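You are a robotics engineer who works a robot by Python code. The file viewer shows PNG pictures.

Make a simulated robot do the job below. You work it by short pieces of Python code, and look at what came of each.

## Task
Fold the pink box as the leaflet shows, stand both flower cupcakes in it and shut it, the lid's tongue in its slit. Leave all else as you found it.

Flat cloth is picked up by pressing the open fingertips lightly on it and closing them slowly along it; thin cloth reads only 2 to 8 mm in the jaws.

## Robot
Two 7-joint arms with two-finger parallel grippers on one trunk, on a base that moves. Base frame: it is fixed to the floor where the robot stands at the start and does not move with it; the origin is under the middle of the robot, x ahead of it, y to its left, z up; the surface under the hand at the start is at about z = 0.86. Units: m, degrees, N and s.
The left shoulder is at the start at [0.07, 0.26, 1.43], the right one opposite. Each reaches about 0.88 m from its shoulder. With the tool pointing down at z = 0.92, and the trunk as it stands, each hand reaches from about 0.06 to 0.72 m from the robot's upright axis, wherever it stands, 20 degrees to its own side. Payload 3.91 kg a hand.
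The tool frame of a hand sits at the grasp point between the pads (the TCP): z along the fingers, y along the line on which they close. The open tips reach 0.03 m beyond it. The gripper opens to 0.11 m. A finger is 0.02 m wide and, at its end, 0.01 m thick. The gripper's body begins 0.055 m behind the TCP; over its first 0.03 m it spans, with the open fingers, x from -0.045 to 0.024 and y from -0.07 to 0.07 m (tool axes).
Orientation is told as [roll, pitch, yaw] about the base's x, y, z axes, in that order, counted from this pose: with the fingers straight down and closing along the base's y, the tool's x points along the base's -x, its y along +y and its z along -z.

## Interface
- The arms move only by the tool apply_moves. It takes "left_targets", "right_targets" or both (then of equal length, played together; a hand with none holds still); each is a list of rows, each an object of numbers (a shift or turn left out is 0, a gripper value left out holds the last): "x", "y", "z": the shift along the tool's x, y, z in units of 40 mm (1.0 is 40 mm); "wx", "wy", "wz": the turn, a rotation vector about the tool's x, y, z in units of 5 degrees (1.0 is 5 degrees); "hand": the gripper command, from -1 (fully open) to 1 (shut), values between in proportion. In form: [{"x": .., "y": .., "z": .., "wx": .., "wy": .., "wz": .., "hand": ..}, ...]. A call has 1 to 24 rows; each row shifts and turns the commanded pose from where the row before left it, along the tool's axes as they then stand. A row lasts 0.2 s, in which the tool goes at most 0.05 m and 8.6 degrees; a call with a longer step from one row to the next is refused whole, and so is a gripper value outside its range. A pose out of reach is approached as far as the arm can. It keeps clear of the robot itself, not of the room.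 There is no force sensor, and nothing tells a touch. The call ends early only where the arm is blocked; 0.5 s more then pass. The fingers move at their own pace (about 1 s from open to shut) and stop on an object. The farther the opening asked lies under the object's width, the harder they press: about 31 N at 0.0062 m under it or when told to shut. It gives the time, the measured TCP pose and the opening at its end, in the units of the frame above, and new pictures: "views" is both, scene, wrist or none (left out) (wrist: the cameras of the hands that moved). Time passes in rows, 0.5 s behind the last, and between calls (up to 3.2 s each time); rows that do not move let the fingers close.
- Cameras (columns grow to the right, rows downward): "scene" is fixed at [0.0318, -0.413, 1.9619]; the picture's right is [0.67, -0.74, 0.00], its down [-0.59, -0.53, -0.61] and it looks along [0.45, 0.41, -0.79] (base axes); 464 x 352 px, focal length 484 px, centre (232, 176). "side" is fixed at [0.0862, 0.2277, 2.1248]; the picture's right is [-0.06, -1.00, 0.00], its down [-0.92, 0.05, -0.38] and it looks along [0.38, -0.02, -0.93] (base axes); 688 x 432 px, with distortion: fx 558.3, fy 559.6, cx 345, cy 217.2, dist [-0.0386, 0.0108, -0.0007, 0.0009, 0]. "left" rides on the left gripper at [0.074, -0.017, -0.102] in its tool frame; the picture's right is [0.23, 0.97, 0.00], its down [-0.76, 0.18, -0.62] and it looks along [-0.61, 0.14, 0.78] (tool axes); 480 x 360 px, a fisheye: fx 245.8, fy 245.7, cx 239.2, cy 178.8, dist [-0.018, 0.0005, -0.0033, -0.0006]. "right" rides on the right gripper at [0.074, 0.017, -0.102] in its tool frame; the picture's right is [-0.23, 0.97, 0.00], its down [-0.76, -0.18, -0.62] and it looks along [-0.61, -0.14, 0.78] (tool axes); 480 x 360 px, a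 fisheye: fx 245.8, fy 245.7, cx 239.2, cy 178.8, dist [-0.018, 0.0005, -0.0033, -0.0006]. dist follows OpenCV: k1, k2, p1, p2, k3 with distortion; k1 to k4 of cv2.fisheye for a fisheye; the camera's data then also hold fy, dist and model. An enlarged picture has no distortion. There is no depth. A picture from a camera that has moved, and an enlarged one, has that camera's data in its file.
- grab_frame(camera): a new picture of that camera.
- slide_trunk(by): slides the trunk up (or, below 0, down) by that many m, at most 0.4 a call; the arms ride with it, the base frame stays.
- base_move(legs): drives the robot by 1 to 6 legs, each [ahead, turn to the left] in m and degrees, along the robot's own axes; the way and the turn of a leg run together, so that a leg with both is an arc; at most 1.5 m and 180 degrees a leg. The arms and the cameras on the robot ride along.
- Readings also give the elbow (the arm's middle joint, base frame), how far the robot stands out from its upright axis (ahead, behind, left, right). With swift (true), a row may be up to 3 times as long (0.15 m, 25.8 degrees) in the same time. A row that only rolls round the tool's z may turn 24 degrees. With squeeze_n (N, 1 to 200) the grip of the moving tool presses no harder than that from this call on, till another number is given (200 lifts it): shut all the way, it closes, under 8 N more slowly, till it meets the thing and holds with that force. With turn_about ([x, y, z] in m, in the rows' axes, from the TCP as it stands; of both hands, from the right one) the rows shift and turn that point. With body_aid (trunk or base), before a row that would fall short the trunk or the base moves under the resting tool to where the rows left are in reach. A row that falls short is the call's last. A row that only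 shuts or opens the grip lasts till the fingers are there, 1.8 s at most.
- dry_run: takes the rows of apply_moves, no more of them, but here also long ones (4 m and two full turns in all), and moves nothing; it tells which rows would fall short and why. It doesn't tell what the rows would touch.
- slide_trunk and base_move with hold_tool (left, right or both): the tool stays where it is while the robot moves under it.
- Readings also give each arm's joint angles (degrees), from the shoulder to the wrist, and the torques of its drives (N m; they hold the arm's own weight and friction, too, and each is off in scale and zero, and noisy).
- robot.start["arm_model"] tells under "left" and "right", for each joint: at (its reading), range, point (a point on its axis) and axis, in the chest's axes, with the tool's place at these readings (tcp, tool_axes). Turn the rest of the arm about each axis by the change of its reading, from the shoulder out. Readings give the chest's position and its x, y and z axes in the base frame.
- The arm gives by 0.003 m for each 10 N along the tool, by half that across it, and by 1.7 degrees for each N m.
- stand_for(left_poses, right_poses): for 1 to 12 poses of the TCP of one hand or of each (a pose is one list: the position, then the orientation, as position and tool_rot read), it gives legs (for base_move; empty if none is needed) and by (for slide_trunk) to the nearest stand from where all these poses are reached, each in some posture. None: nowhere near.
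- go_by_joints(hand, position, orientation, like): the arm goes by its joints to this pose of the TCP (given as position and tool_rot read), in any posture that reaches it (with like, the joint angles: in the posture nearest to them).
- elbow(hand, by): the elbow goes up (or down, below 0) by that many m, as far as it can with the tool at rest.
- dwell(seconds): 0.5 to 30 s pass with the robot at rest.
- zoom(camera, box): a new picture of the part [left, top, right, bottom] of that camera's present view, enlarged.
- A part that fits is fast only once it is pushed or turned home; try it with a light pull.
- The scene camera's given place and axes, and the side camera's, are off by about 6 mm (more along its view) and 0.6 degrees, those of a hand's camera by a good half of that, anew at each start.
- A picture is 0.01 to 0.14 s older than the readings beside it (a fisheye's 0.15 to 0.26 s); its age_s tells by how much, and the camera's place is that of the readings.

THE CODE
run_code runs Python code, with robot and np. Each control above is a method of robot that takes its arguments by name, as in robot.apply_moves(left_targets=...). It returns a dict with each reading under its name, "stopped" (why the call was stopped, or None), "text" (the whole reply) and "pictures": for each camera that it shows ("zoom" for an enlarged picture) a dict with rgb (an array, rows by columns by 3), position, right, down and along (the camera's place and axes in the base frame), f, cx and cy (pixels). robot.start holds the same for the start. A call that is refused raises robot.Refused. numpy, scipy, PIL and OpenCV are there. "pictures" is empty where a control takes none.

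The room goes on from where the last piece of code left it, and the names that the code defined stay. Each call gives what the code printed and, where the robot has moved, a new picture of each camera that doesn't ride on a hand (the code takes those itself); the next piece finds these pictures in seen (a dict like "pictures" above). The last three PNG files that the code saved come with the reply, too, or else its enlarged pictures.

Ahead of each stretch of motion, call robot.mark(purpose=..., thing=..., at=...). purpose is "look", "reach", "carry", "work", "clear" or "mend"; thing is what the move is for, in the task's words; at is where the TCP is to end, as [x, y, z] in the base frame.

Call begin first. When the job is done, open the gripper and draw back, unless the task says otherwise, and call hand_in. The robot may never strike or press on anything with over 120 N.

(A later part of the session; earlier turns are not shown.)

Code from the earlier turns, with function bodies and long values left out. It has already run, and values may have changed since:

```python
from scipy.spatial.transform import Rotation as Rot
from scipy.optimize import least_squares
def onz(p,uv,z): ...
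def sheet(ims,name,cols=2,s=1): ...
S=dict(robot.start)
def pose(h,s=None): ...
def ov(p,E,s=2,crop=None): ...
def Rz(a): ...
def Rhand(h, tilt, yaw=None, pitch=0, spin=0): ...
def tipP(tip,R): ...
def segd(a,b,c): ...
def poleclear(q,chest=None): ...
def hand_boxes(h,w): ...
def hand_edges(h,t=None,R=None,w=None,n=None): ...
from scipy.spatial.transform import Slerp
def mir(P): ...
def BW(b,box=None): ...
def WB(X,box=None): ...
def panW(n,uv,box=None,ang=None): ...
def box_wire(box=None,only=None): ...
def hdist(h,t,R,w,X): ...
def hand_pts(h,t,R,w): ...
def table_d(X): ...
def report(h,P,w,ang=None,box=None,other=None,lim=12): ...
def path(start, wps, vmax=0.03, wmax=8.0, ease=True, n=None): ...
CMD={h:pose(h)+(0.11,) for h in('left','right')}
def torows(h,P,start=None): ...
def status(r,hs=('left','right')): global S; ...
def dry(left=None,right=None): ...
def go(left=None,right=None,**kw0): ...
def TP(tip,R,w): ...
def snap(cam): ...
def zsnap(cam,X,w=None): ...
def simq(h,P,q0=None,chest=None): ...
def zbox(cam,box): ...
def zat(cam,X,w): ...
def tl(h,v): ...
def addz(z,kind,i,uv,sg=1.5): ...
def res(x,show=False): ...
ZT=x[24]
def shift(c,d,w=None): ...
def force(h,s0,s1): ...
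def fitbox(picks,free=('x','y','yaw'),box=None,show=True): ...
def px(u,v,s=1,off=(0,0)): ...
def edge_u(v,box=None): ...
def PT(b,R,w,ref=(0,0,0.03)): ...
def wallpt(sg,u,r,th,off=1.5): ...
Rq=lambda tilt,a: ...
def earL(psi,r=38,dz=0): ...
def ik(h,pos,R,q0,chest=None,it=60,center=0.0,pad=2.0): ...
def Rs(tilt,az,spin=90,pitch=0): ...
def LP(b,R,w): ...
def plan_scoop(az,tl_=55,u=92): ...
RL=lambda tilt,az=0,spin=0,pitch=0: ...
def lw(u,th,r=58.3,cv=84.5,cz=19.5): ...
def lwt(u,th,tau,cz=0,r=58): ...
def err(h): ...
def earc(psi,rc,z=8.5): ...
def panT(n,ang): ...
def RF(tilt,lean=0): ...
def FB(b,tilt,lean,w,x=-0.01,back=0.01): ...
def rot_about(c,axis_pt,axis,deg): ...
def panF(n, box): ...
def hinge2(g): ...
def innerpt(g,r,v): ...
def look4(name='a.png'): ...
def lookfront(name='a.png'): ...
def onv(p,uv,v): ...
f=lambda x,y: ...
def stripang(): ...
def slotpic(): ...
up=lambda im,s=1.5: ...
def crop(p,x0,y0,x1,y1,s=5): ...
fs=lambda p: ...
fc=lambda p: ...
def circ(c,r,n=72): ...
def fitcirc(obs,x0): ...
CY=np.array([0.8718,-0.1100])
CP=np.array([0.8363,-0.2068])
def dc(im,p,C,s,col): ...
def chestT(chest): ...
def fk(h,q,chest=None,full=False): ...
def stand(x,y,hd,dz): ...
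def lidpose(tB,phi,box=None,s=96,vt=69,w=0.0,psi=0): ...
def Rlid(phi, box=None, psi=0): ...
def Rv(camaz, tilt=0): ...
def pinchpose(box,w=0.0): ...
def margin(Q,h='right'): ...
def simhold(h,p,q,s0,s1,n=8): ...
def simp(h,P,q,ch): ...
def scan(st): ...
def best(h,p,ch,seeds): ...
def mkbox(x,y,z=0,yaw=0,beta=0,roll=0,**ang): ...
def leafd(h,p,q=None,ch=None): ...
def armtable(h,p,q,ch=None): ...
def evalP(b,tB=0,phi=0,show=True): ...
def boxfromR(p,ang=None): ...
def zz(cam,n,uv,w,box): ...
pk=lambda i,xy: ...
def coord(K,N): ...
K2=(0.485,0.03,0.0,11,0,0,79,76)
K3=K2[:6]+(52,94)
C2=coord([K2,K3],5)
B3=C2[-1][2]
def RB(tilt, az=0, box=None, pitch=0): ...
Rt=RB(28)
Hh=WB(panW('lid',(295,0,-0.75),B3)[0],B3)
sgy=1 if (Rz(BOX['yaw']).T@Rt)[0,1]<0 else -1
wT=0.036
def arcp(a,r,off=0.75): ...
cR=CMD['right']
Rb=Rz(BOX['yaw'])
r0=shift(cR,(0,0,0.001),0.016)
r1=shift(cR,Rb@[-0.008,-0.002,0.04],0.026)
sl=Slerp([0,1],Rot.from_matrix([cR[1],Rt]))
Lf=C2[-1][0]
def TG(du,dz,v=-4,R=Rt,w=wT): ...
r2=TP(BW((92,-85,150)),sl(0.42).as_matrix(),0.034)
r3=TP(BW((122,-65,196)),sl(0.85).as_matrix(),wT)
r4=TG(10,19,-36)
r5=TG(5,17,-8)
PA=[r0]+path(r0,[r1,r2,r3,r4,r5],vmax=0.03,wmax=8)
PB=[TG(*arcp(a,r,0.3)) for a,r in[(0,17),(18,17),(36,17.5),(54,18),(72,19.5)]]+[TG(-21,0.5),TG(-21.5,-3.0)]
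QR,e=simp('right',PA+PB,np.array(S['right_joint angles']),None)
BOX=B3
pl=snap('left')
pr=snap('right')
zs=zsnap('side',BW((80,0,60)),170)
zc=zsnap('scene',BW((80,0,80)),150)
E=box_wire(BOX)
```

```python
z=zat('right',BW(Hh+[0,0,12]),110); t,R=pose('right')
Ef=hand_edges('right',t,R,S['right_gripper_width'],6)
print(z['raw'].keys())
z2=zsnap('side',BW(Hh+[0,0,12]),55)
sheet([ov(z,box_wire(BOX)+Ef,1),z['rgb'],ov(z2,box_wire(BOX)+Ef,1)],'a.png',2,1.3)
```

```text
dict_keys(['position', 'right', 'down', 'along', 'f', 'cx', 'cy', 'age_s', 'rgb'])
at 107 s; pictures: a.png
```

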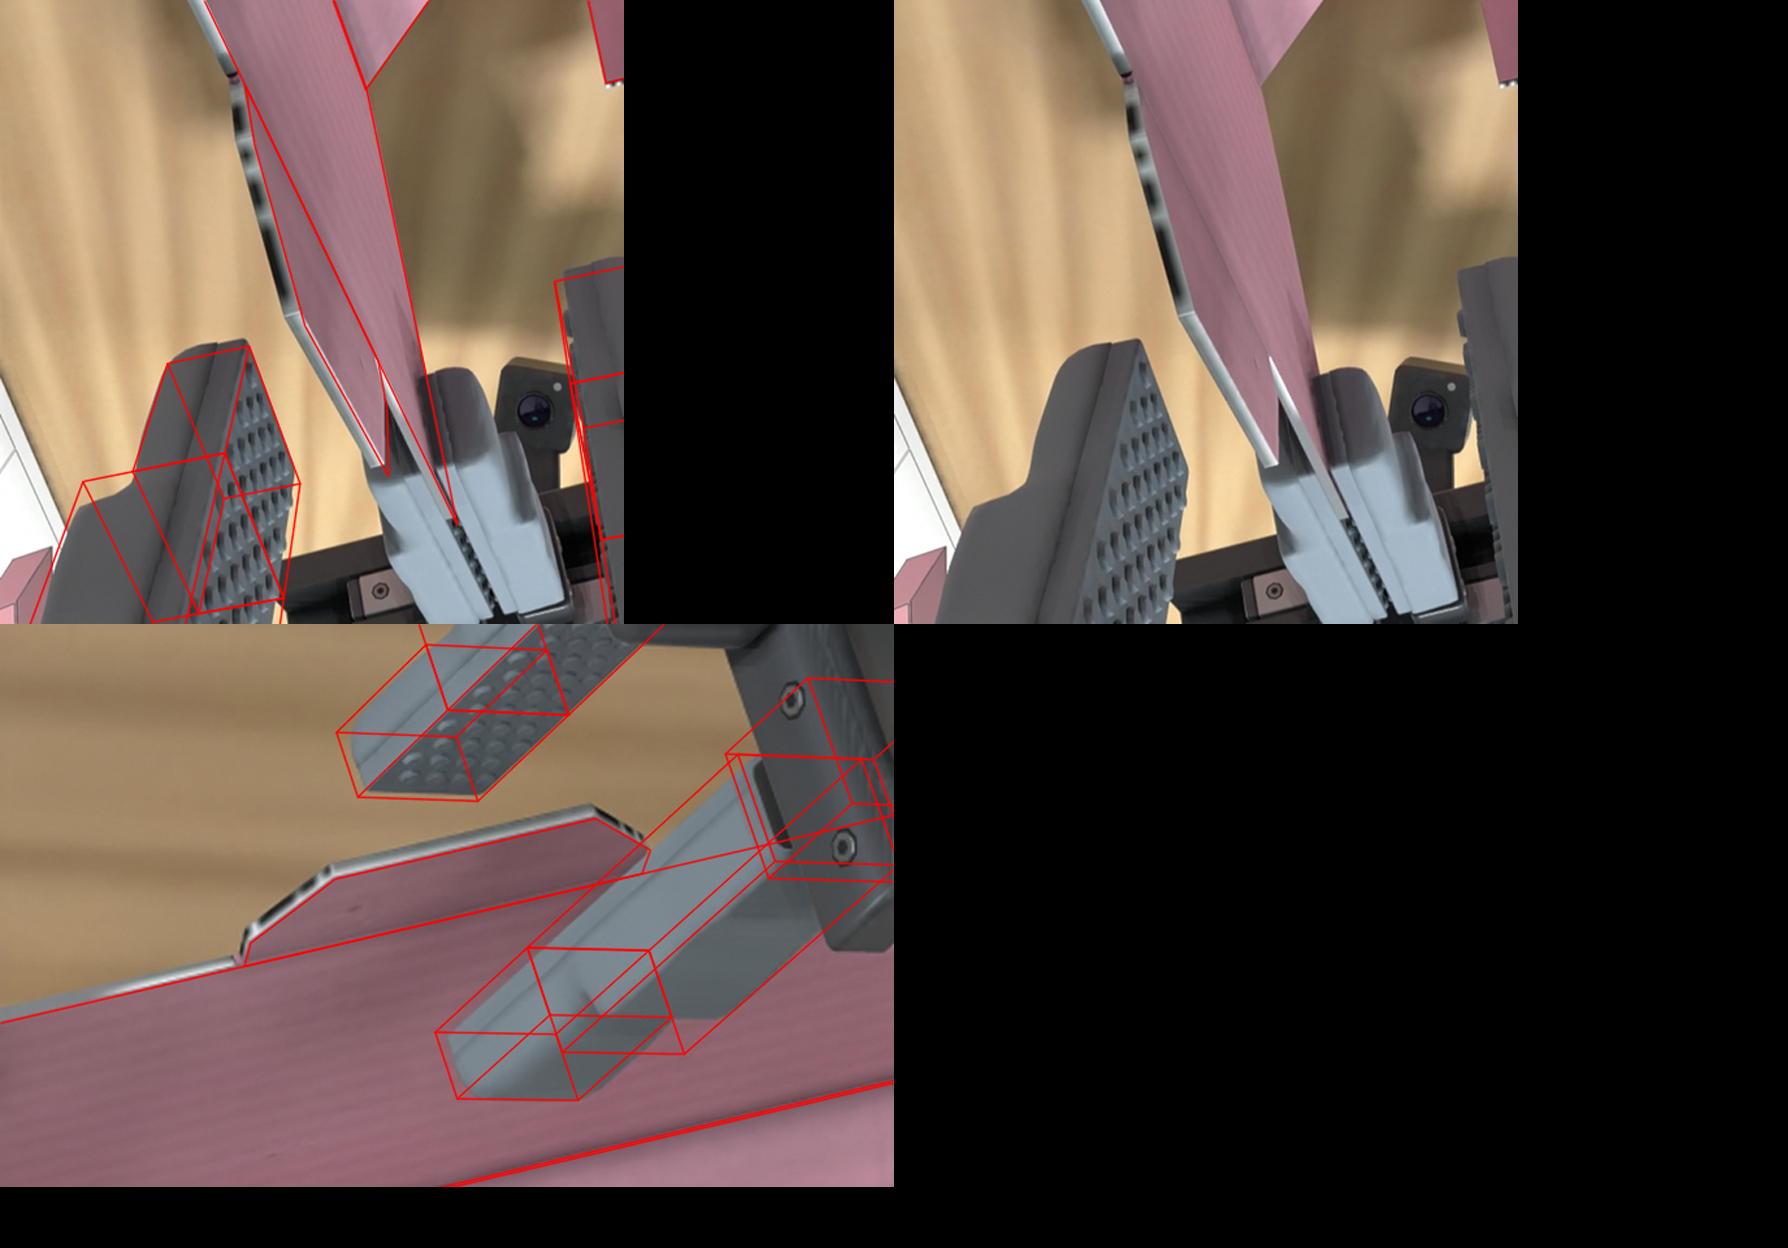

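```python
robot.mark(purpose='work',thing="lid's tongue",at=[float(v) for v in PB[-1][0]])
go(right=PB+[PB[-1]])
BOX['ang']['tongue']=95
z=zat('right',BW(Hh+[-8,0,4]),110); t,R=pose('right')
Ef=hand_edges('right',t,R,S['right_gripper_width'],6)
z2=zsnap('side',BW(Hh+[-8,0,0]),55)
sheet([ov(z,box_wire(BOX),1),z['rgb'],ov(z2,box_wire(BOX),1)],'a.png',2,1.3)
```

```text
right tip [0.5932 0.0569 1.0346] err mm [1.9 1.2 1.4] deg [ 0.2  0.  -0.1] w 0.0361 q [78.0, 0.4, -94.1, 51.7, -60.9, 14.6, 41.5] tq [21.89, -1.53, 4.81, 0.73, 0.26, 0.42, 0.02] pole 0.259
at 109 s; pictures: scene, side, a.png
```

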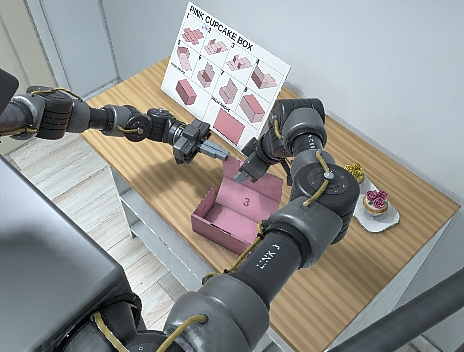

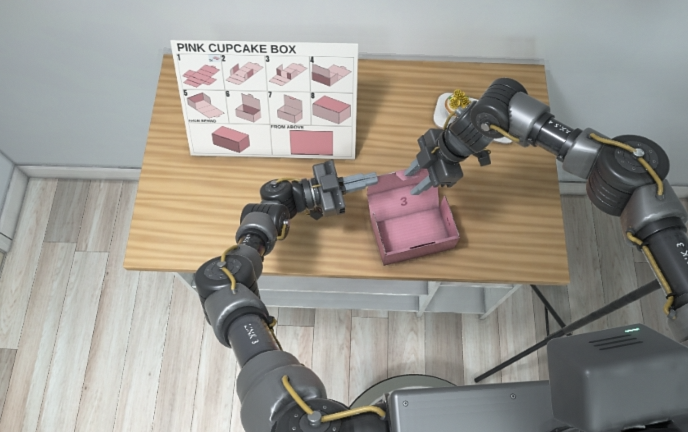

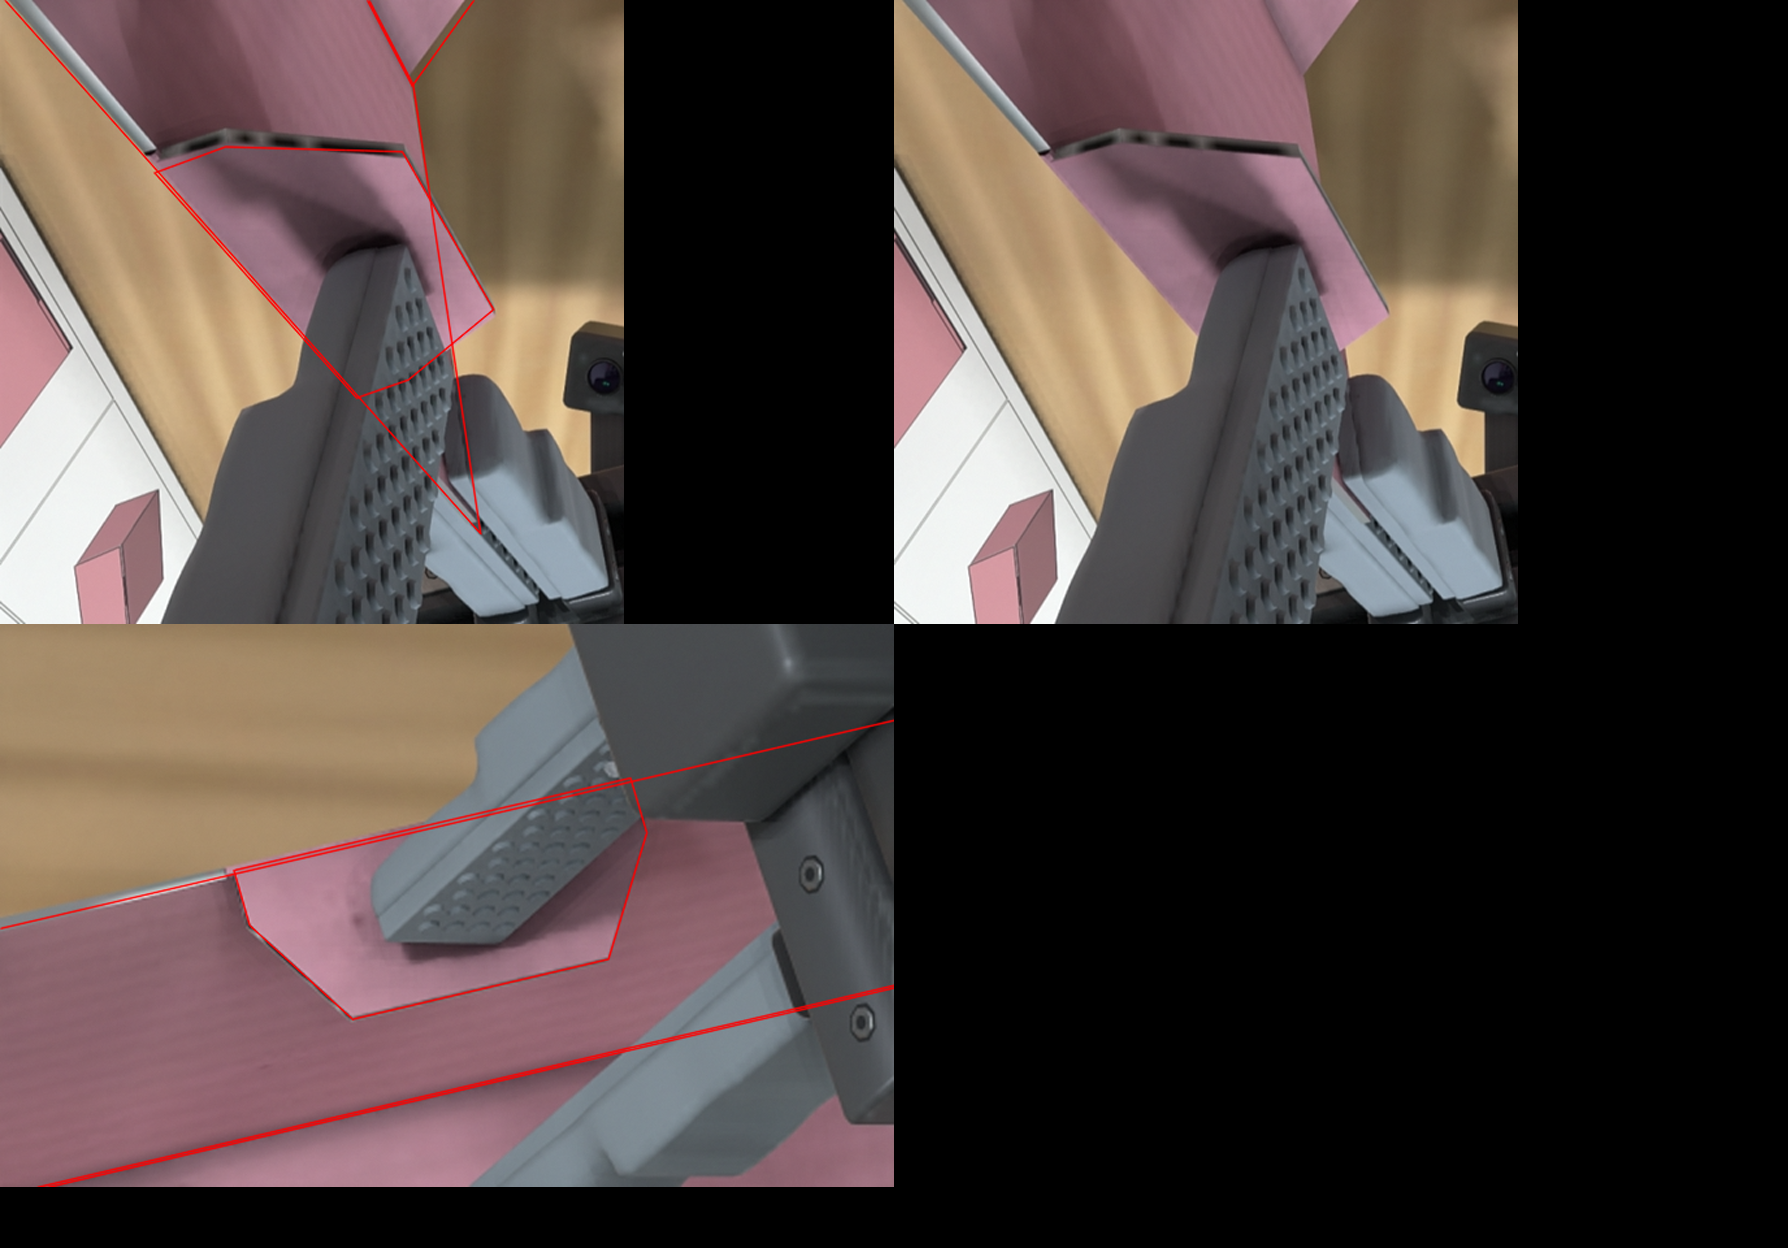

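```python
def legend(d,a):
    t=np.radians(a); return (d*np.sin(t)/t-0.0015,d*(1-np.cos(t))/t+0.0023,a-0.2)
def GP(c,z,R,w,back=0.0,reach=0.020):  # pads on the rim at height z; tips 0.03-reach beyond it
    return (np.r_[c,z]-(reach+back)*R[:,2],R,w)
qR0=np.array(S['right_joint angles']); qL0=np.array(S['left_joint angles'])
def scan2(d,a,dz,tY=10,tP=5):
    st=legend(d,a)+(dz,); ch=stand(*st); print('STAND',np.round(st,3),'foot %.3f'%(np.hypot(st[0]-.26,st[1]+.262)-.284))
    Rn=Rv(-118,tY+6); pn=TP([0.80,-0.11,1.0],Rn,0.09); ch0=stand(-0.0015,0.0023,-0.2,0)
    po=(ch0[0]+ch0[1]@ch[1].T@(pn[0]-ch[0]),ch0[1]@ch[1].T@pn[1],0.09)
    Q,e=simp('right',path(CMD['right'],[shift(CMD['right'],(0,-0.01,0.04)),po]),qR0,None); q=Q[-1]
    print('  old',np.round(po[0]+.03*po[1][:,2],3),np.round(q).astype(int),'e %.3f pole %.3f'%(e,min(poleclear(x) for x in Q)),'ride',min(round(poleclear(q,stand(*legend(d*s,a*s),dz)),3) for s in(.01,.25,.5,.75,1)))
    cur=pn; Ry=Rv(-122,tY); Rp=Rv(-78,tP)
    for nm,p in [('yel',GP(CY,0.900,Ry,.09)),('up',GP(CY+[-.06,0],0.99,Ry,.09)),('overL',GP(BW((60,40,0))[:2],1.0,RB(tY,-8),.07)),('putL',GP(BW((60,40,0))[:2],ZT+.032,RB(tY,-8),.07)),('over',GP(BW((60,0,0))[:2],1.0,RB(tY,-8),.07)),('pink',GP(CP,0.9,Rp,.09)),('overR',GP(BW((60,-40,0))[:2],1.0,RB(tP),.07)),('putR',GP(BW((60,-40,0))[:2],ZT+.032,RB(tP),.07)),('guide',TP(BW((-12,0,90)),RB(28),0.0))]:
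        Q,e=simp('right',path(cur,[p],vmax=0.045),q,ch); q=Q[-1]; cur=p
        print('  %-6s'%nm,np.round(q).astype(int),'e %.3f'%e,'pole %.3f'%min(poleclear(x,ch) for x in Q))
    Q=simhold('left',CMD['left'],qL0,(0,0,0,0),(0,0,0,dz),4); q=simhold('left',CMD['left'],Q[-1],(0,0,0,dz),st,5)[-1]; print('  Lheld',np.round(q).astype(int)); cur=CMD['left']
    p=lidpose(88,168,BOX); Q,e=simp('left',path(cur,[p],vmax=0.045),q,ch); print('  Lshut',np.round(Q[-1]).astype(int),'e %.3f tab %.0f'%(e,armtable('left',p,Q[-1],ch)))
for a in[(0.10,20,0.10),(0.11,18,0.10),(0.11,20,0.06)]: scan2(*a)
```

```text
STAND [ 0.096  0.02  19.8    0.1  ] foot 0.042
  old [ 0.615 -0.36   1.1  ] [ 81  48 -82  81 -74  -3  80] e 0.000 pole 0.001 ride 0.003
  yel    [ 77  23 -96  25 -66  11  57] e 0.000 pole 0.233
  up     [ 79  40 -79  68 -80  -7  77] e 0.000 pole 0.247
  overL  [ 82  22 -89 118 -82 -11 112] e 0.000 pole 0.244
  putL   [ 70  22 -95 107 -73 -23  98] e 0.000 pole 0.294
  over   [ 82  28 -89 122 -82 -11 110] e 0.000 pole 0.282
  pink   [  79   34 -104   38  -69   15   14] e 0.000 pole 0.231
  overR  [ 86  31 -94 123 -82  -7 101] e 0.000 pole 0.230
  putR   [ 73  30 -99 112 -74 -20  89] e 0.000 pole 0.276
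  guide  [ 68  43 -91 135 -60 -25  89] e 0.000 pole 0.235
  Lheld [ 60  21 -93  72  -3  46  53]
  Lshut [  58   27 -117   91   21   33  -23] e 0.000 tab 40
STAND [ 0.107  0.019 17.8    0.1  ] foot 0.036
  old [ 0.618 -0.335  1.1  ] [ 81  45 -83  82 -74  -4  81] e 0.000 pole 0.001 ride 0.004
  yel    [ 77  21 -96  27 -66   9  58] e 0.000 pole 0.230
  up     [ 80  38 -81  69 -80  -7  79] e 0.000 pole 0.244
  overL  [ 82  19 -90 118 -82 -11 112] e 0.000 pole 0.242
  putL   [ 71  19 -95 107 -74 -23  99] e 0.000 pole 0.290
  over   [ 82  25 -90 122 -82 -11 110] e 0.000 pole 0.279
  pink   [  79   33 -104   40  -69   14   16] e 0.000 pole 0.229
  overR  [ 86  28 -94 123 -82  -7 102] e 0.000 pole 0.227
  putR   [ 73  27 -99 112 -74 -20  89] e 0.000 pole 0.273
  guide  [ 69  40 -91 135 -61 -25  90] e 0.000 pole 0.234
  Lheld [ 59  25 -93  78  -2  43  52]
  Lshut [  57   30 -115   95   19   31  -26] e 0.000 tab 40
STAND [ 0.106  0.021 19.8    0.06 ] foot 0.038
  old [ 0.605 -0.358  1.06 ] [ 76  48 -83  82 -70  -6  79] e 0.000 pole 0.000 ride 0.002
  yel    [ 73  22 -97  23 -62  12  56] e 0.000 pole 0.235
  up     [ 74  41 -78  69 -77 -10  77] e 0.000 pole 0.249
  overL  [ 76  21 -89 116 -82 -17 109] e 0.000 pole 0.246
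  putL   [ 64  21 -94 104 -71 -27  93] e 0.000 pole 0.294
  over   [ 75  28 -89 121 -82 -17 107] e 0.000 pole 0.284
  pink   [  74   33 -102   35  -66   14   13] e 0.000 pole 0.235
  overR  [ 79  31 -94 122 -82 -14  99] e 0.000 pole 0.233
  putR   [ 67  30 -98 109 -72 -25  84] e 0.000 pole 0.277
  guide  [ 61  43 -91 131 -56 -29  81] e 0.000 pole 0.233
  Lheld [ 57  19 -95  68  -1  48  50]
  Lshut [  55   24 -119   85   25   36  -24] e 0.000 tab 40
at 109 s; pictures: none, as the robot has not moved
```

```python
def holdarc(h,p,q,d,a,dz=0,n=8):
    Q=[];pc=9;em=0
    for s in np.linspace(0,1,n+1)[1:]:
        ch=stand(*legend(d*s,a*s),dz); q,e=ik(h,p[0],p[1],q,ch); Q.append(q); em=max(em,e)
        if h=='right': pc=min(pc,poleclear(q,ch))
    return q,pc,em
def scan3(d,a,dz,tY,tP,po):
    st=legend(d,a)+(dz,); ch=stand(*st); print('STAND',np.round(st,3),'foot %.3f'%(np.hypot(st[0]-.26,st[1]+.262)-.284),tY,tP)
    Q,e=simp('right',path(CMD['right'],[po]),qR0,None); q=Q[-1]; pc0=min(poleclear(x) for x in Q)
    q,pc,e2=holdarc('right',po,q,d,a,dz); print('  held',np.round(q).astype(int),'e %.3f %.3f pole %.3f %.3f'%(e,e2,pc0,pc))
    cur=po; Ry=Rv(-122,tY); Rp=Rv(-78,tP)
    for nm,p in [('preY',GP(CY,0.900,Ry,.09,0.07)),('yel',GP(CY,0.900,Ry,.09)),('up',GP(CY+[-.06,0],0.98,Ry,.09)),('overL',GP(BW((60,40,0))[:2],0.99,RB(tY,-8),.07)),('putL',GP(BW((60,40,0))[:2],ZT+.032,RB(tY,-8),.07)),('over',GP(BW((60,0,0))[:2],0.98,RB(tY,-8),.07)),('preP',GP(CP,0.9,Rp,.09,0.07)),('pink',GP(CP,0.9,Rp,.09)),('overR',GP(BW((60,-40,0))[:2],0.99,RB(tP),.07)),('putR',GP(BW((60,-40,0))[:2],ZT+.032,RB(tP),.07)),('guide',TP(BW((-12,0,90)),RB(28),0.0))]:
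        Q,e=simp('right',path(cur,[p],vmax=0.045),q,ch); q=Q[-1]; cur=p
        print('  %-6s'%nm,np.round(q).astype(int),'e %.3f'%e,'pole %.3f'%min(poleclear(x,ch) for x in Q))
    q,_,e=holdarc('left',CMD['left'],qL0,d,a,dz); print('  Lheld',np.round(q).astype(int),'%.3f'%e); cur=CMD['left']
    p=lidpose(88,168,BOX); Q,e=simp('left',path(cur,[p],vmax=0.045),q,ch); print('  Lshut',np.round(Q[-1]).astype(int),'e %.3f tab %.0f'%(e,armtable('left',p,Q[-1],ch)))
po=TP(BW((115,-60,215)),RB(28,-15),0.08)
for a in[(0.118,22,0,18,14),(0.118,26,0,18,14),(0.118,22,0,22,14)]: scan3(*a,po)
```

```text
STAND [ 0.114  0.025 21.8    0.   ] foot 0.038 18 14
  held [ 67  55 -79 125 -62 -16  87] e 0.000 0.000 pole 0.191 0.174
  preY   [ 67  43 -84  57 -56  -1  64] e 0.000 pole 0.208
  yel    [ 63  32 -88  35 -49   7  57] e 0.000 pole 0.263
  up     [ 64  48 -79  75 -58 -10  73] e 0.000 pole 0.236
  overL  [ 61  30 -86 115 -71 -30  93] e 0.000 pole 0.233
  putL   [ 50  30 -88 101 -56 -33  73] e 0.000 pole 0.284
  over   [ 58  37 -85 117 -68 -30  87] e 0.000 pole 0.270
  preP   [ 72  41 -96  34 -67  21   6] e 0.000 pole 0.220
  pink   [  66   29 -113   17  -54   38   11] e 0.000 pole 0.273
  overR  [ 52  39 -72 118 -82 -27  80] e 0.000 pole 0.221
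  putR   [ 42  38 -73 103 -67 -33  59] e 0.000 pole 0.249
  guide  [ 36  44 -70 124 -61 -34  65] e 0.000 pole 0.215
  Lheld [ 52  11 -98  53   2  57  48] 0.000
  Lshut [  49   17 -124   69   33   43  -19] e 0.000 tab 40
STAND [ 0.112  0.029 25.8    0.   ] foot 0.042 18 14
  held [ 65  62 -79 129 -60 -16  87] e 0.000 0.000 pole 0.191 0.175
  preY   [ 64  50 -82  62 -55  -1  66] e 0.000 pole 0.217
  yel    [ 60  40 -86  44 -48   4  60] e 0.000 pole 0.270
  up     [ 62  55 -79  80 -56  -9  75] e 0.000 pole 0.244
  overL  [ 60  36 -86 119 -69 -31  96] e 0.000 pole 0.242
  putL   [ 49  35 -88 105 -54 -35  74] e 0.000 pole 0.296
  over   [ 57  42 -85 121 -66 -31  89] e 0.000 pole 0.283
  preP   [ 69  50 -93  43 -66  18   9] e 0.000 pole 0.228
  pink   [ 63  40 -98  27 -58  26   6] e 0.000 pole 0.274
  overR  [ 53  45 -75 122 -77 -27  82] e 0.000 pole 0.230
  putR   [ 42  43 -77 107 -62 -32  61] e 0.000 pole 0.261
  guide  [ 36  49 -74 127 -54 -35  65] e 0.000 pole 0.228
  Lheld [  53    4 -100   45    1   61   48] 0.000
  Lshut [  50   12 -126   65   34   45  -16] e 0.000 tab 40
STAND [ 0.114  0.025 21.8    0.   ] foot 0.038 22 14
  held [ 67  55 -79 125 -62 -16  87] e 0.000 0.000 pole 0.191 0.174
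  preY   [ 64  46 -82  61 -52   0  64] e 0.000 pole 0.204
  yel    [ 61  35 -86  41 -45   6  57] e 0.000 pole 0.252
  up     [ 61  51 -79  78 -54  -9  73] e 0.000 pole 0.225
  overL  [ 59  33 -85 116 -65 -30  88] e 0.000 pole 0.223
  putL   [ 49  32 -88 102 -50 -32  68] e 0.000 pole 0.275
  over   [ 57  40 -85 118 -62 -29  82] e 0.000 pole 0.259
  preP   [ 72  41 -97  35 -66  21   7] e 0.000 pole 0.216
  pink   [  66   29 -113   17  -54   38   11] e 0.000 pole 0.272
  overR  [ 52  39 -72 118 -82 -27  80] e 0.000 pole 0.220
  putR   [ 42  38 -73 103 -67 -33  59] e 0.000 pole 0.249
  guide  [ 36  44 -70 124 -61 -34  65] e 0.000 pole 0.215
  Lheld [ 52  11 -98  53   2  57  48] 0.000
  Lshut [  49   17 -124   69   33   43  -19] e 0.000 tab 40
at 109 s; pictures: none, as the robot has not moved
```

```python
cR=CMD['right']
for tip in [(150,-110,205),(165,-125,200),(140,-95,205)]:
    po=TP(BW(tip),RB(26,-22),0.085)
    P=path(cR,[shift(cR,Rb@[0.002,-0.018,0.024],0.04),po],vmax=0.035)
    Q,e=simp('right',P,qR0,None); q,pc,e2=holdarc('right',po,Q[-1],0.118,24)
    print(tip,np.round(po[0],3),np.round(Q[-1]).astype(int),np.round(q).astype(int),'pole %.3f %.3f'%(min(poleclear(x) for x in Q),pc),e,e2)
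    for p in P: print('    ',report('right',p[:2],p[2],dict(BOX['ang'],tongue=45),BOX,lim=20))
print(S['stands out'],S['robot x, y, heading'])
zb=zbox('side',[330,250,620,432]); sheet([zb['rgb']],'a.png',1,1.6)
```

```text
(150, -110, 205) [ 0.651 -0.062  1.094] [ 80  13 -88  59 -63   6  56] [ 66  63 -79 121 -59 -14  84] pole 0.191 0.164 7.579450938422715e-06 9.31780667143859e-06
     lid:f-tip 17.0; tongue:f-tip -0.4
     
     
     
     
(165, -125, 200) [ 0.668 -0.074  1.089] [ 80  11 -90  51 -62  10  51] [ 65  64 -79 117 -58 -11  80] pole 0.201 0.164 8.912142451899374e-06 1.8367367106529293e-07
     lid:f-tip 16.3; tongue:f-tip -1.0
     tongue:f-tip 16.1
     
     
     
     
(140, -95, 205) [ 0.638 -0.049  1.094] [ 79  13 -87  63 -63   4  59] [ 66  61 -79 123 -60 -16  88] pole 0.190 0.168 8.443405128284419e-06 9.996709618858704e-06
     lid:f-tip 16.5; tongue:f-tip -0.8
     tongue:f-tip 19.4
     
     
     
[0.669, 0.284, 0.478, 0.323] [-0.0015, 0.0023, -0.2]
at 109 s; pictures: a.png
```

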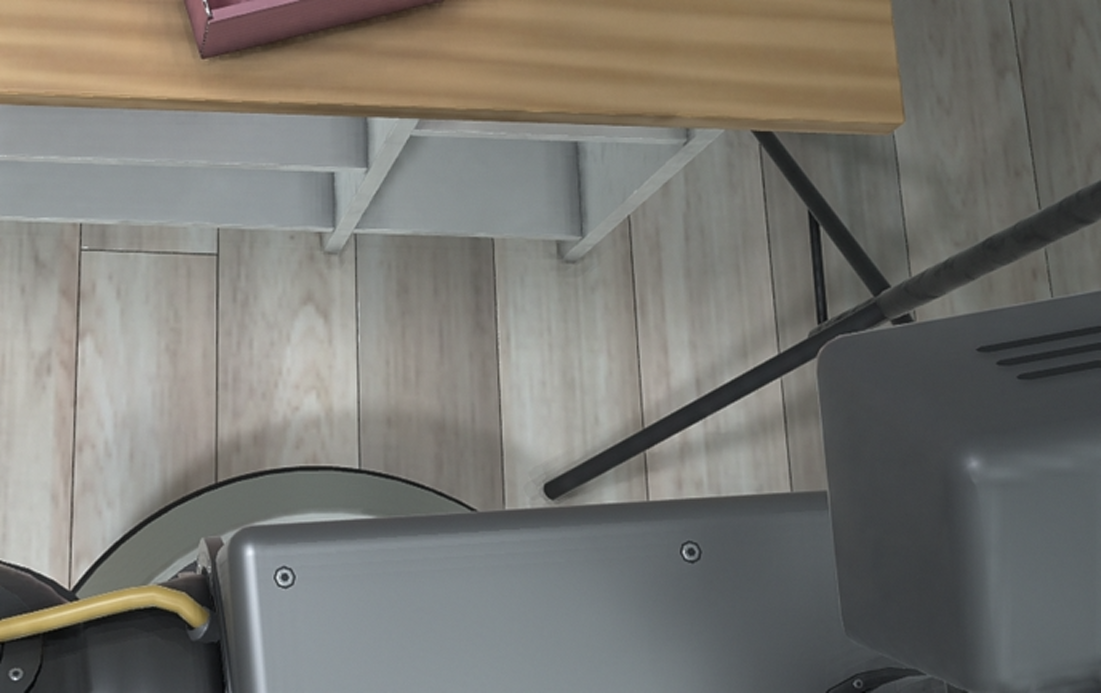

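```python
for uv,zf in[((550,492),0.012),((333,253),0),((572,261),0),((0,222),0.05),((312,466),0.1),((312,466),0.2),((820,340),0.25),((700,412),0.12)]:
    print(uv,np.round(onz(zb,np.array(uv)/1.6,zf),3))
foot=onz(zb,np.array((550,492))/1.6,0.012)
for s in np.linspace(.2,1,5):
    x,y,_=legend(0.115*s,24*s); print(round(x,3),round(y,3),round(np.hypot(x-foot[0],y-foot[1])-0.284,3))
```

```text
(550, 492) [ 0.263 -0.262  0.012]
(333, 253) [ 0.511 -0.078  0.   ]
(572, 261) [ 0.489 -0.32   0.   ]
(0, 222) [0.552 0.26  0.05 ]
(312, 466) [ 0.292 -0.022  0.1  ]
(312, 466) [ 0.282 -0.01   0.2  ]
(820, 340) [ 0.358 -0.465  0.25 ]
(700, 412) [ 0.318 -0.388  0.12 ]
0.021 0.003 0.075
0.044 0.006 0.062
0.067 0.011 0.052
0.089 0.018 0.045
0.11 0.026 0.042
at 109 s; pictures: none, as the robot has not moved
```

```python
po=TP(BW((165,-125,200)),RB(26,-22),0.085)
P=path(cR,[shift(cR,Rb@[0.0,-0.016,0.027],0.04),po],vmax=0.035)
robot.mark(purpose='reach',thing='yellow flower cupcake',at=[float(v) for v in po[0]])
go(right=P)
Sb=S
r=robot.base_move(legs=[[0.115,24.0]],hold_tool='both')
print(r['text']); status(r)
```

```text
right tip [ 0.6717 -0.0616  1.0639] err mm [ 0.9 -0.5  2.3] deg [ 0.1  0.2 -0.2] w 0.0848 q [80.2, 11.2, -89.0, 50.5, -63.2, 10.1, 50.7] tq [24.29, -0.77, 6.37, 0.85, 0.78, 0.3, -0.02] pole 0.202
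clock: 115.0
left_position: [0.6138, 0.1548, 1.0193]
left_tool_rot: [91.2, -86.3, -170.1]
left_gripper_width: 0.0007
left_joint angles: [53.1, 7.5, -100.8, 48.4, 5.3, 59.3, 51.4]
left_joint torques: [18.9, -2.43, 5.17, 2.93, 1.09, 0.61, -0.03]
left_elbow: [0.3364, 0.4277, 1.1991]
right_position: [0.672, -0.0752, 1.0901]
right_tool_rot: [0.1, -26.3, 78.8]
right_gripper_width: 0.0848
right_joint angles: [66.9, 64.2, -80.6, 116.8, -57.4, -10.8, 80.4]
right_joint torques: [12.93, 4.58, 7.69, 1.98, 0.86, 0.18, -0.02]
right_elbow: [0.5793, -0.4126, 1.3586]
trunk travel left (down, up): [-0.939, 0.001]
robot x, y, heading: [0.1155, 0.0231, 23.9]
stands out: [0.614, 0.284, 0.356, 0.661]
chest position: [0.1138, 0.0232, 1.4285]
chest axes: [[0.9138, 0.4062, 0.0001], [-0.4062, 0.9138, 0.0006], [0.0002, -0.0006, 1.0]]
left tip [0.6196 0.1254 1.0193] err mm [ 0.9 -0.9 -0.1] deg [-0.1  0.3  0.1] w 0.0007 q [53.1, 7.5, -100.8, 48.4, 5.3, 59.3, 51.4] tq [18.9, -2.43, 5.17, 2.93, 1.09, 0.61, -0.03] 
right tip [ 0.6745 -0.0622  1.0632] err mm [ 3.7 -1.1  1.6] deg [ 0.3  0.  -0.2] w 0.0848 q [66.9, 64.2, -80.6, 116.8, -57.4, -10.8, 80.4] tq [12.93, 4.58, 7.69, 1.98, 0.86, 0.18, -0.02] pole 0.193
at 115 s; pictures: scene, side
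```

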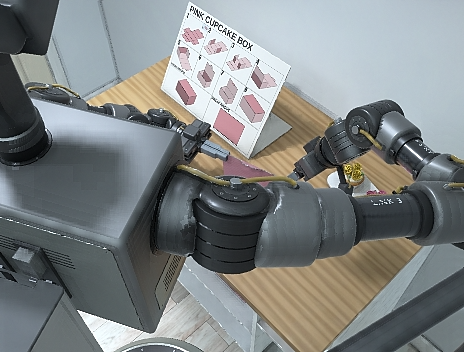

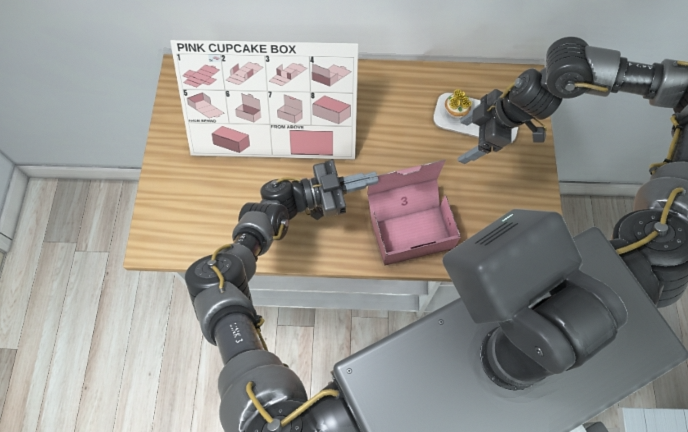

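```python
for h in('left','right'):
    t,R=pose(h); c=CMD[h]; CMD[h]=((t if h=='right' else (t+c[0])/2),c[1],c[2])
BOX['ang']['tongue']=45
El=hand_edges('left',*pose('left'),0.0015,6); Er=hand_edges('right',*pose('right'),0.085,6)
z1=zsnap('side',pose('left')[0]+[0,-0.01,0],70); z2=zsnap('side',pose('right')[0]+[0,0,-0.02],80); z3=zsnap('side',BW((60,0,60)),130); pr=snap('right')
imr=ov(pr,box_wire(BOX),1).copy()
for c in(CY,CP): dc(imr,pr,circ(np.r_[c,0.900],0.0335),1,(255,0,0))
sheet([ov(z1,El+box_wire(BOX),1),ov(z2,Er,1),ov(z3,box_wire(BOX),1),imr],'a.png',2,1.1)
```

```text
at 115 s; pictures: a.png
```

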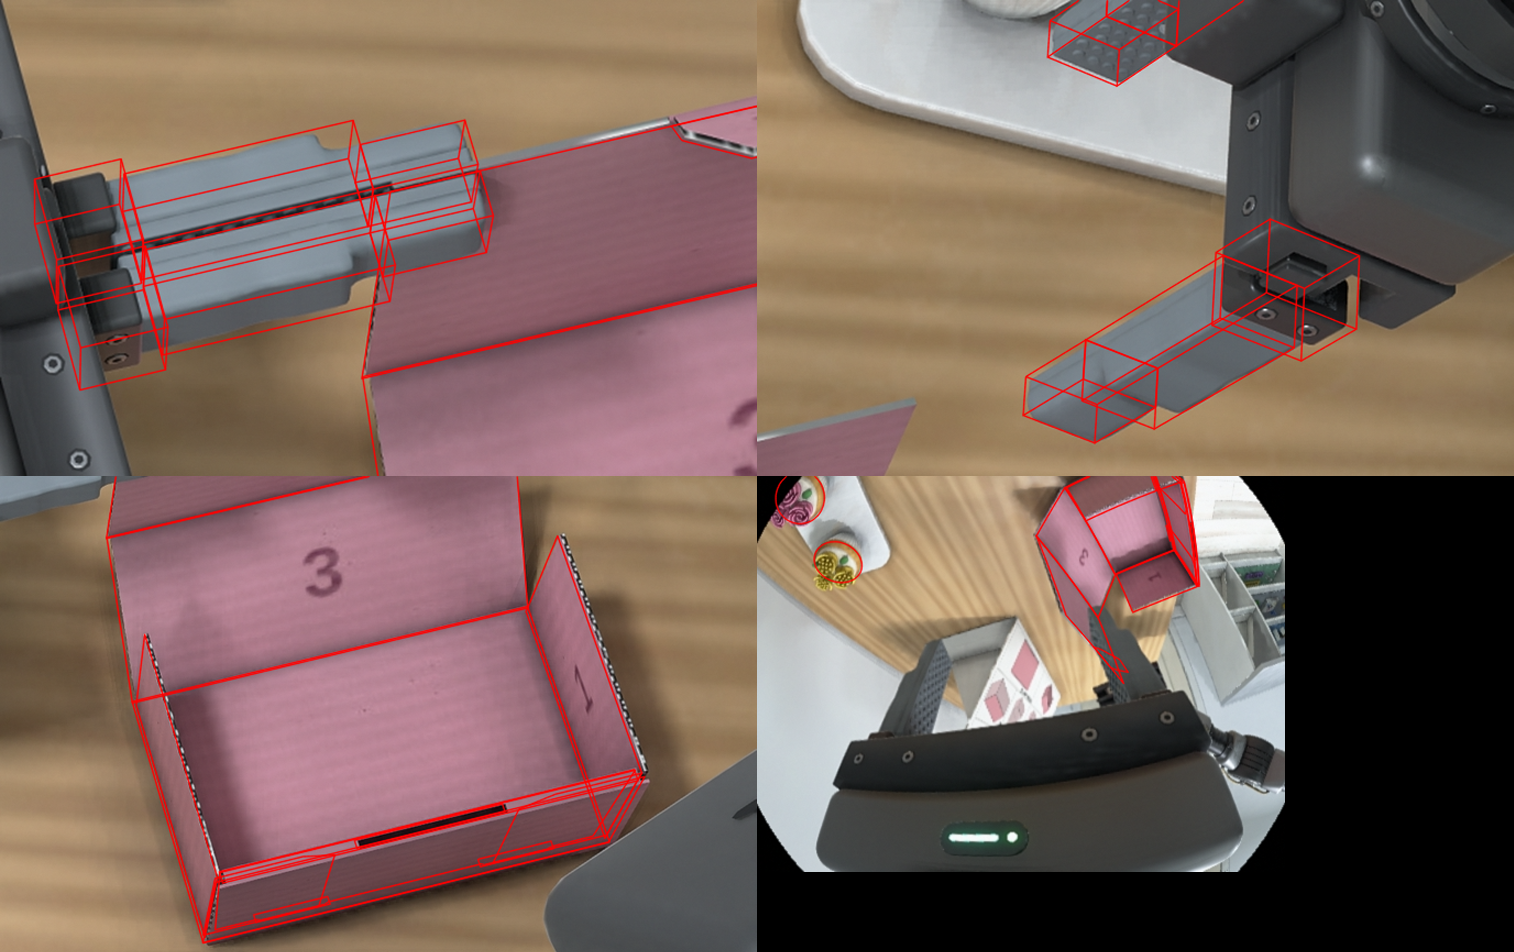

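```python
Ry=Rv(-122,18); RE=0.016
preY=GP(CY,0.900,Ry,0.092,0.05,RE); cR=CMD['right']
mid=(np.array([0.77,-0.125,1.045]),Slerp([0,1],Rot.from_matrix([cR[1],Ry]))(0.6).as_matrix(),0.09)
P=path(cR,[mid,preY],vmax=0.04)
Q,e=simp('right',P,np.array(S['right_joint angles']),None); print(e,np.round(Q[-1]),min(poleclear(q) for q in Q),min(leafd('right',p,q) for p,q in zip(P,Q)))
def cupts(c,z0=0.868):
    return np.vstack([circ(np.r_[c[:2],z0+dz],r,24) for dz,r in[(0,.022),(.016,.028),(.032,.0335),(.045,.030),(.06,.031),(.06,.018),(.06,.003)]])
print([round(hdist('right',p[0],p[1],p[2],np.vstack([cupts(CY),cupts(CP)])).min()) for p in P])
robot.mark(purpose='reach',thing='yellow flower cupcake',at=[float(v) for v in GP(CY,0.9,Ry,0,0,RE)[0]])
go(right=P+[P[-1]])
def cuppic(c,zr=0.900,z0=0.868,w=170):
    p=zat('right',np.r_[c[:2],zr],w); im=up(p['rgb'],1.5); dc(im,p,circ(np.r_[c[:2],zr],0.0335),1.5,(255,0,0)); dc(im,p,circ(np.r_[c[:2],z0],0.022),1.5,(0,0,255)); return p,im
p1,im=cuppic(CY); z2=zsnap('side',np.r_[CY,0.9],90)
sheet([im,ov(z2,hand_edges('right',*pose('right'),S['right_gripper_width'],6),1)],'a.png',2)
```

```text
5.4074185770194725e-06 [ 65.  44. -86.  55. -52.   1.  65.] 0.19280438071658307 242.45331003352769
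[161, 135, 111, 88, 66, 42, 20, 17]
right tip [ 0.8636 -0.1193  0.9341] err mm [-2.2 -0.  -0.2] deg [ 0.2  0.2 -0.1] w 0.0916 q [64.0, 44.3, -83.9, 55.6, -53.0, 0.0, 63.7] tq [19.04, 5.16, 5.9, 0.74, 0.34, 0.16, 0.03] pole 0.264
at 118 s; pictures: scene, side, a.png
```

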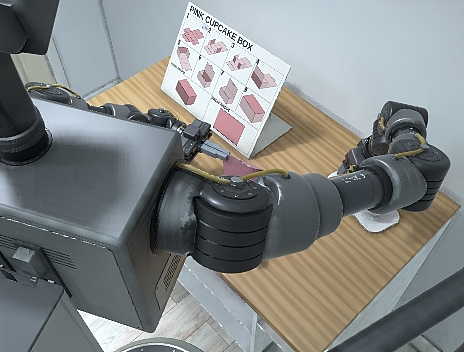

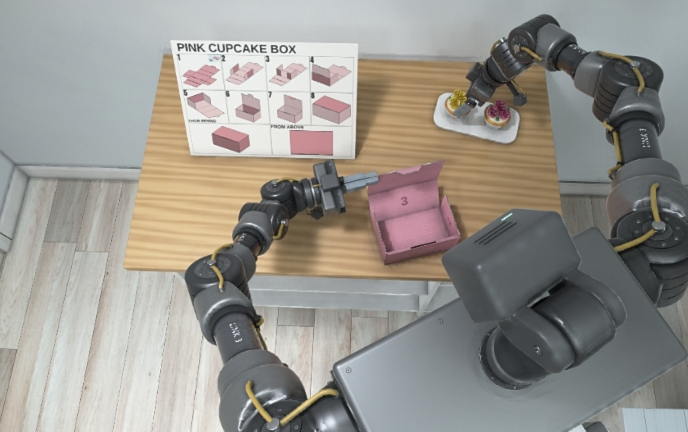

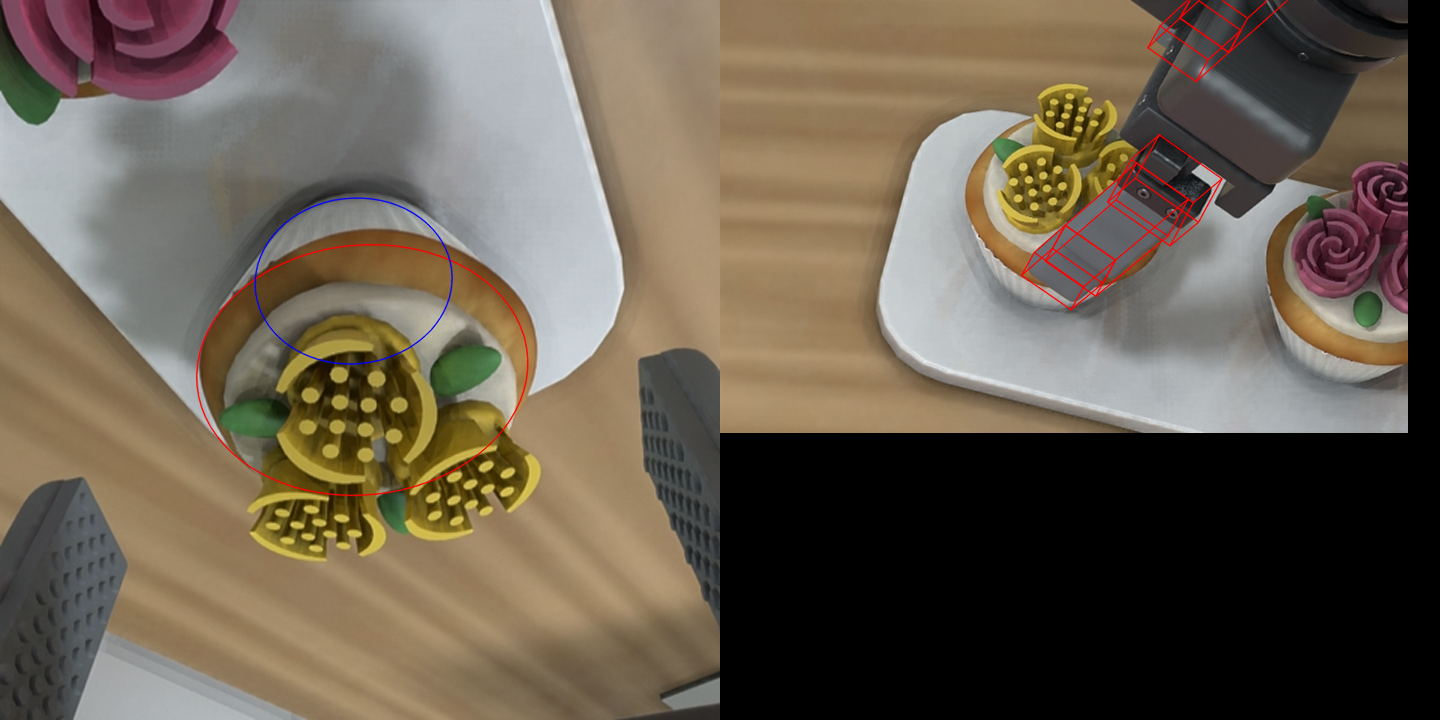

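```python
f15=lambda p:(np.array(p)+.5)/1.5-.5
obs=[(p1,f15(p)) for p in[(201,370),(212,315),(250,272),(300,243),(375,229),(440,239),(500,275),(530,320),(537,360),(212,420)]]
def fitc2(obs,z,r=None):
    X=np.array([onz(p,uv,z)[:2] for p,uv in obs])
    f=lambda x:(np.linalg.norm(X-x[:2],axis=1)-(r or x[2]))*1000
    s=least_squares(f,np.r_[X.mean(0),0.03]); print(z,np.round(s.x,4),np.round(s.fun,1)); return s.x
for zr in(0.896,0.898,0.900,0.902): fitc2(obs,zr)
fitc2([(p1,f15(p)) for p in[(270,228),(300,205),(350,193),(400,198),(435,222)]],0.868,0.022)
print(CY)
```

```text
0.896 [ 0.8717 -0.1081  0.0348] [-0.5  0.1 -0.   0.2  0.2  0.1 -0.2 -0.2  0.2  0.3]
0.898 [ 0.8705 -0.1095  0.0343] [-0.5  0.1 -0.   0.2  0.2  0.1 -0.2 -0.2  0.2  0.3]
0.9 [ 0.8693 -0.1109  0.0338] [-0.5  0.1 -0.   0.2  0.2  0.1 -0.2 -0.2  0.2  0.3]
0.902 [ 0.8681 -0.1123  0.0333] [-0.5  0.1 -0.   0.2  0.2  0.1 -0.2 -0.2  0.2  0.3]
0.868 [ 0.8706 -0.1111  0.03  ] [ 0.4 -0.  -0.6  0.1  0.3]
[ 0.8718 -0.11  ]
at 118 s; pictures: none, as the robot has not moved
```

```python
c=CMD['right']; CMD['right']=(pose('right')[0],c[1],c[2])
CY=np.array([0.8703,-0.1101]); gY=GP(CY,0.899,Ry,0.080,0,RE)
P=path(CMD['right'],[gY],vmax=0.018)
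print([round(hdist('right',p[0],p[1],p[2],cupts(CY)).min()) for p in P])
go(right=P)
go(right=[shift(gY,(0,0,0),0.0)],squeeze_n=3.5)
p2,im=cuppic(CY,0.899,w=220); z2=zsnap('side',np.r_[CY,0.9],90)
sheet([im,z2['rgb']],'a.png',2)
```

```text
[13, 12, 7, 7]
right tip [ 0.8722 -0.1073  0.8872] err mm [-0.3 -0.9  1.5] deg [ 0.2  0.2 -0.2] w 0.0797 q [61.4, 35.7, -86.2, 39.1, -48.6, 5.8, 58.0] tq [19.55, 5.71, 4.09, 0.22, 0.51, 0.29, -0.07] pole 0.285
right tip [ 0.8725 -0.1075  0.8871] err mm [ 0.  -1.2  1.4] deg [ 0.3  0.3 -0.1] w 0.0626 q [61.4, 35.6, -86.2, 38.9, -48.6, 5.7, 57.9] tq [19.95, 4.59, 5.11, 0.18, 0.35, 0.12, -0.07] pole 0.286
at 121 s; pictures: scene, side, a.png
```

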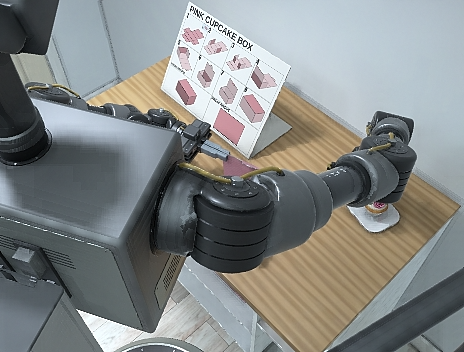

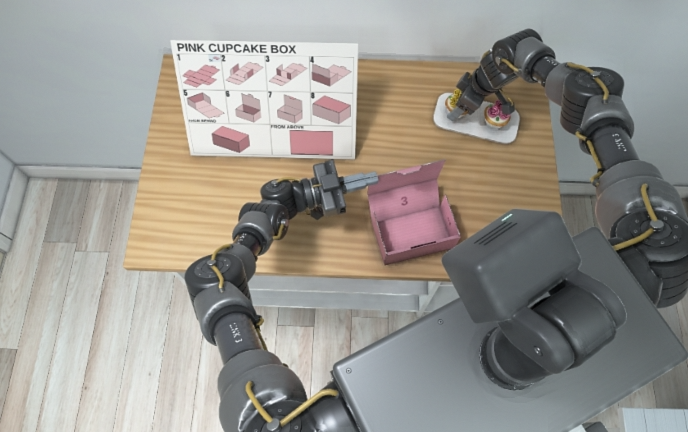

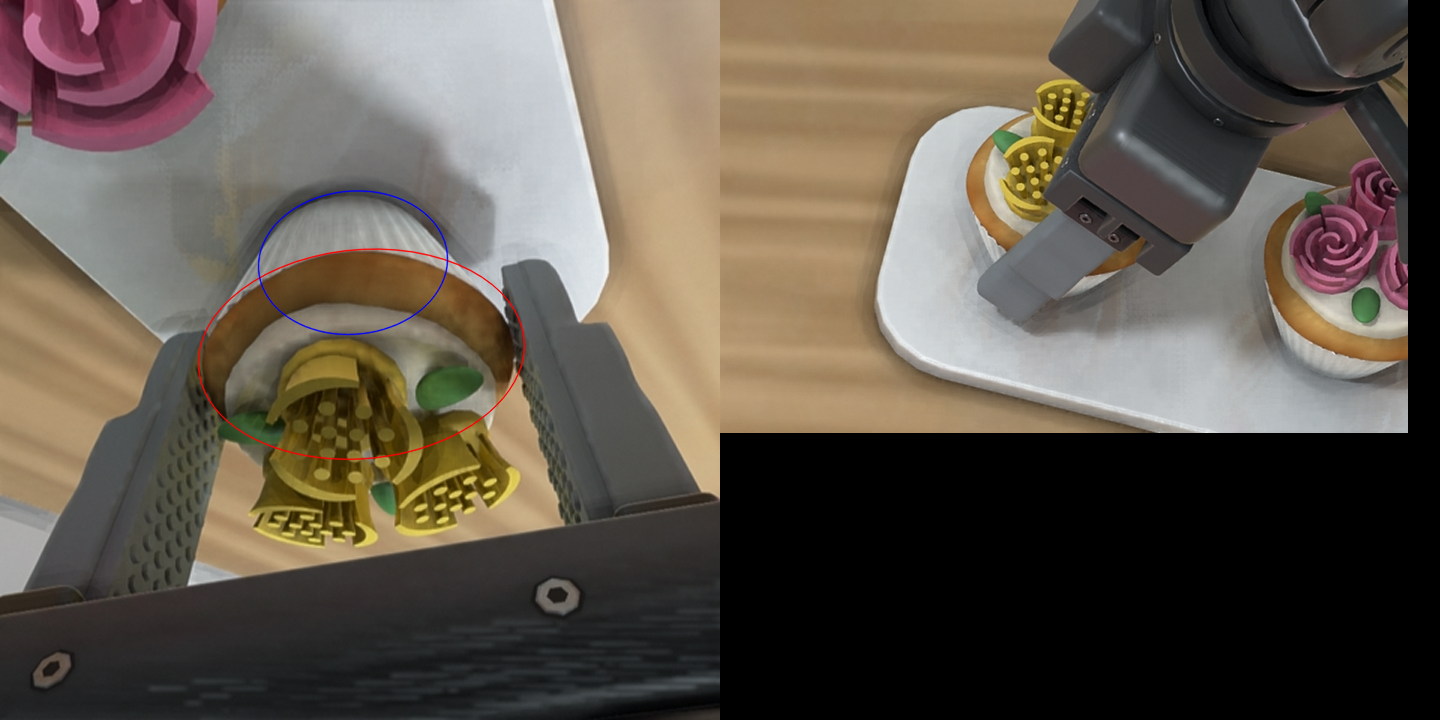

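```python
Rput=RB(18,-5); putY=GP(BW((59,40,0))[:2],ZT+0.031,Rput,0.0,0,RE)
robot.mark(purpose='carry',thing='yellow flower cupcake',at=[float(v) for v in putY[0]])
c=CMD['right']; l1=shift(c,(-0.003,0,0.028))
go(right=[shift(c,(0,0,0.003)),shift(c,(-0.001,0,0.013)),l1,l1])
p3,im=cuppic(CY+[-0.003,0],0.899+0.028,0.868+0.028,w=220); z2=zsnap('side',np.r_[CY,0.92],90)
sheet([im,z2['rgb']],'a.png',2)
```

```text
right tip [ 0.8716 -0.1066  0.9145] err mm [ 2.1 -0.3  0.8] deg [ 0.2  0.2 -0.2] w 0.0584 q [64.4, 39.9, -88.1, 48.5, -50.1, 3.6, 63.2] tq [20.27, 5.2, 5.48, -0.06, 0.5, 0.16, 0.03] pole 0.277
at 122 s; pictures: scene, side, a.png
```

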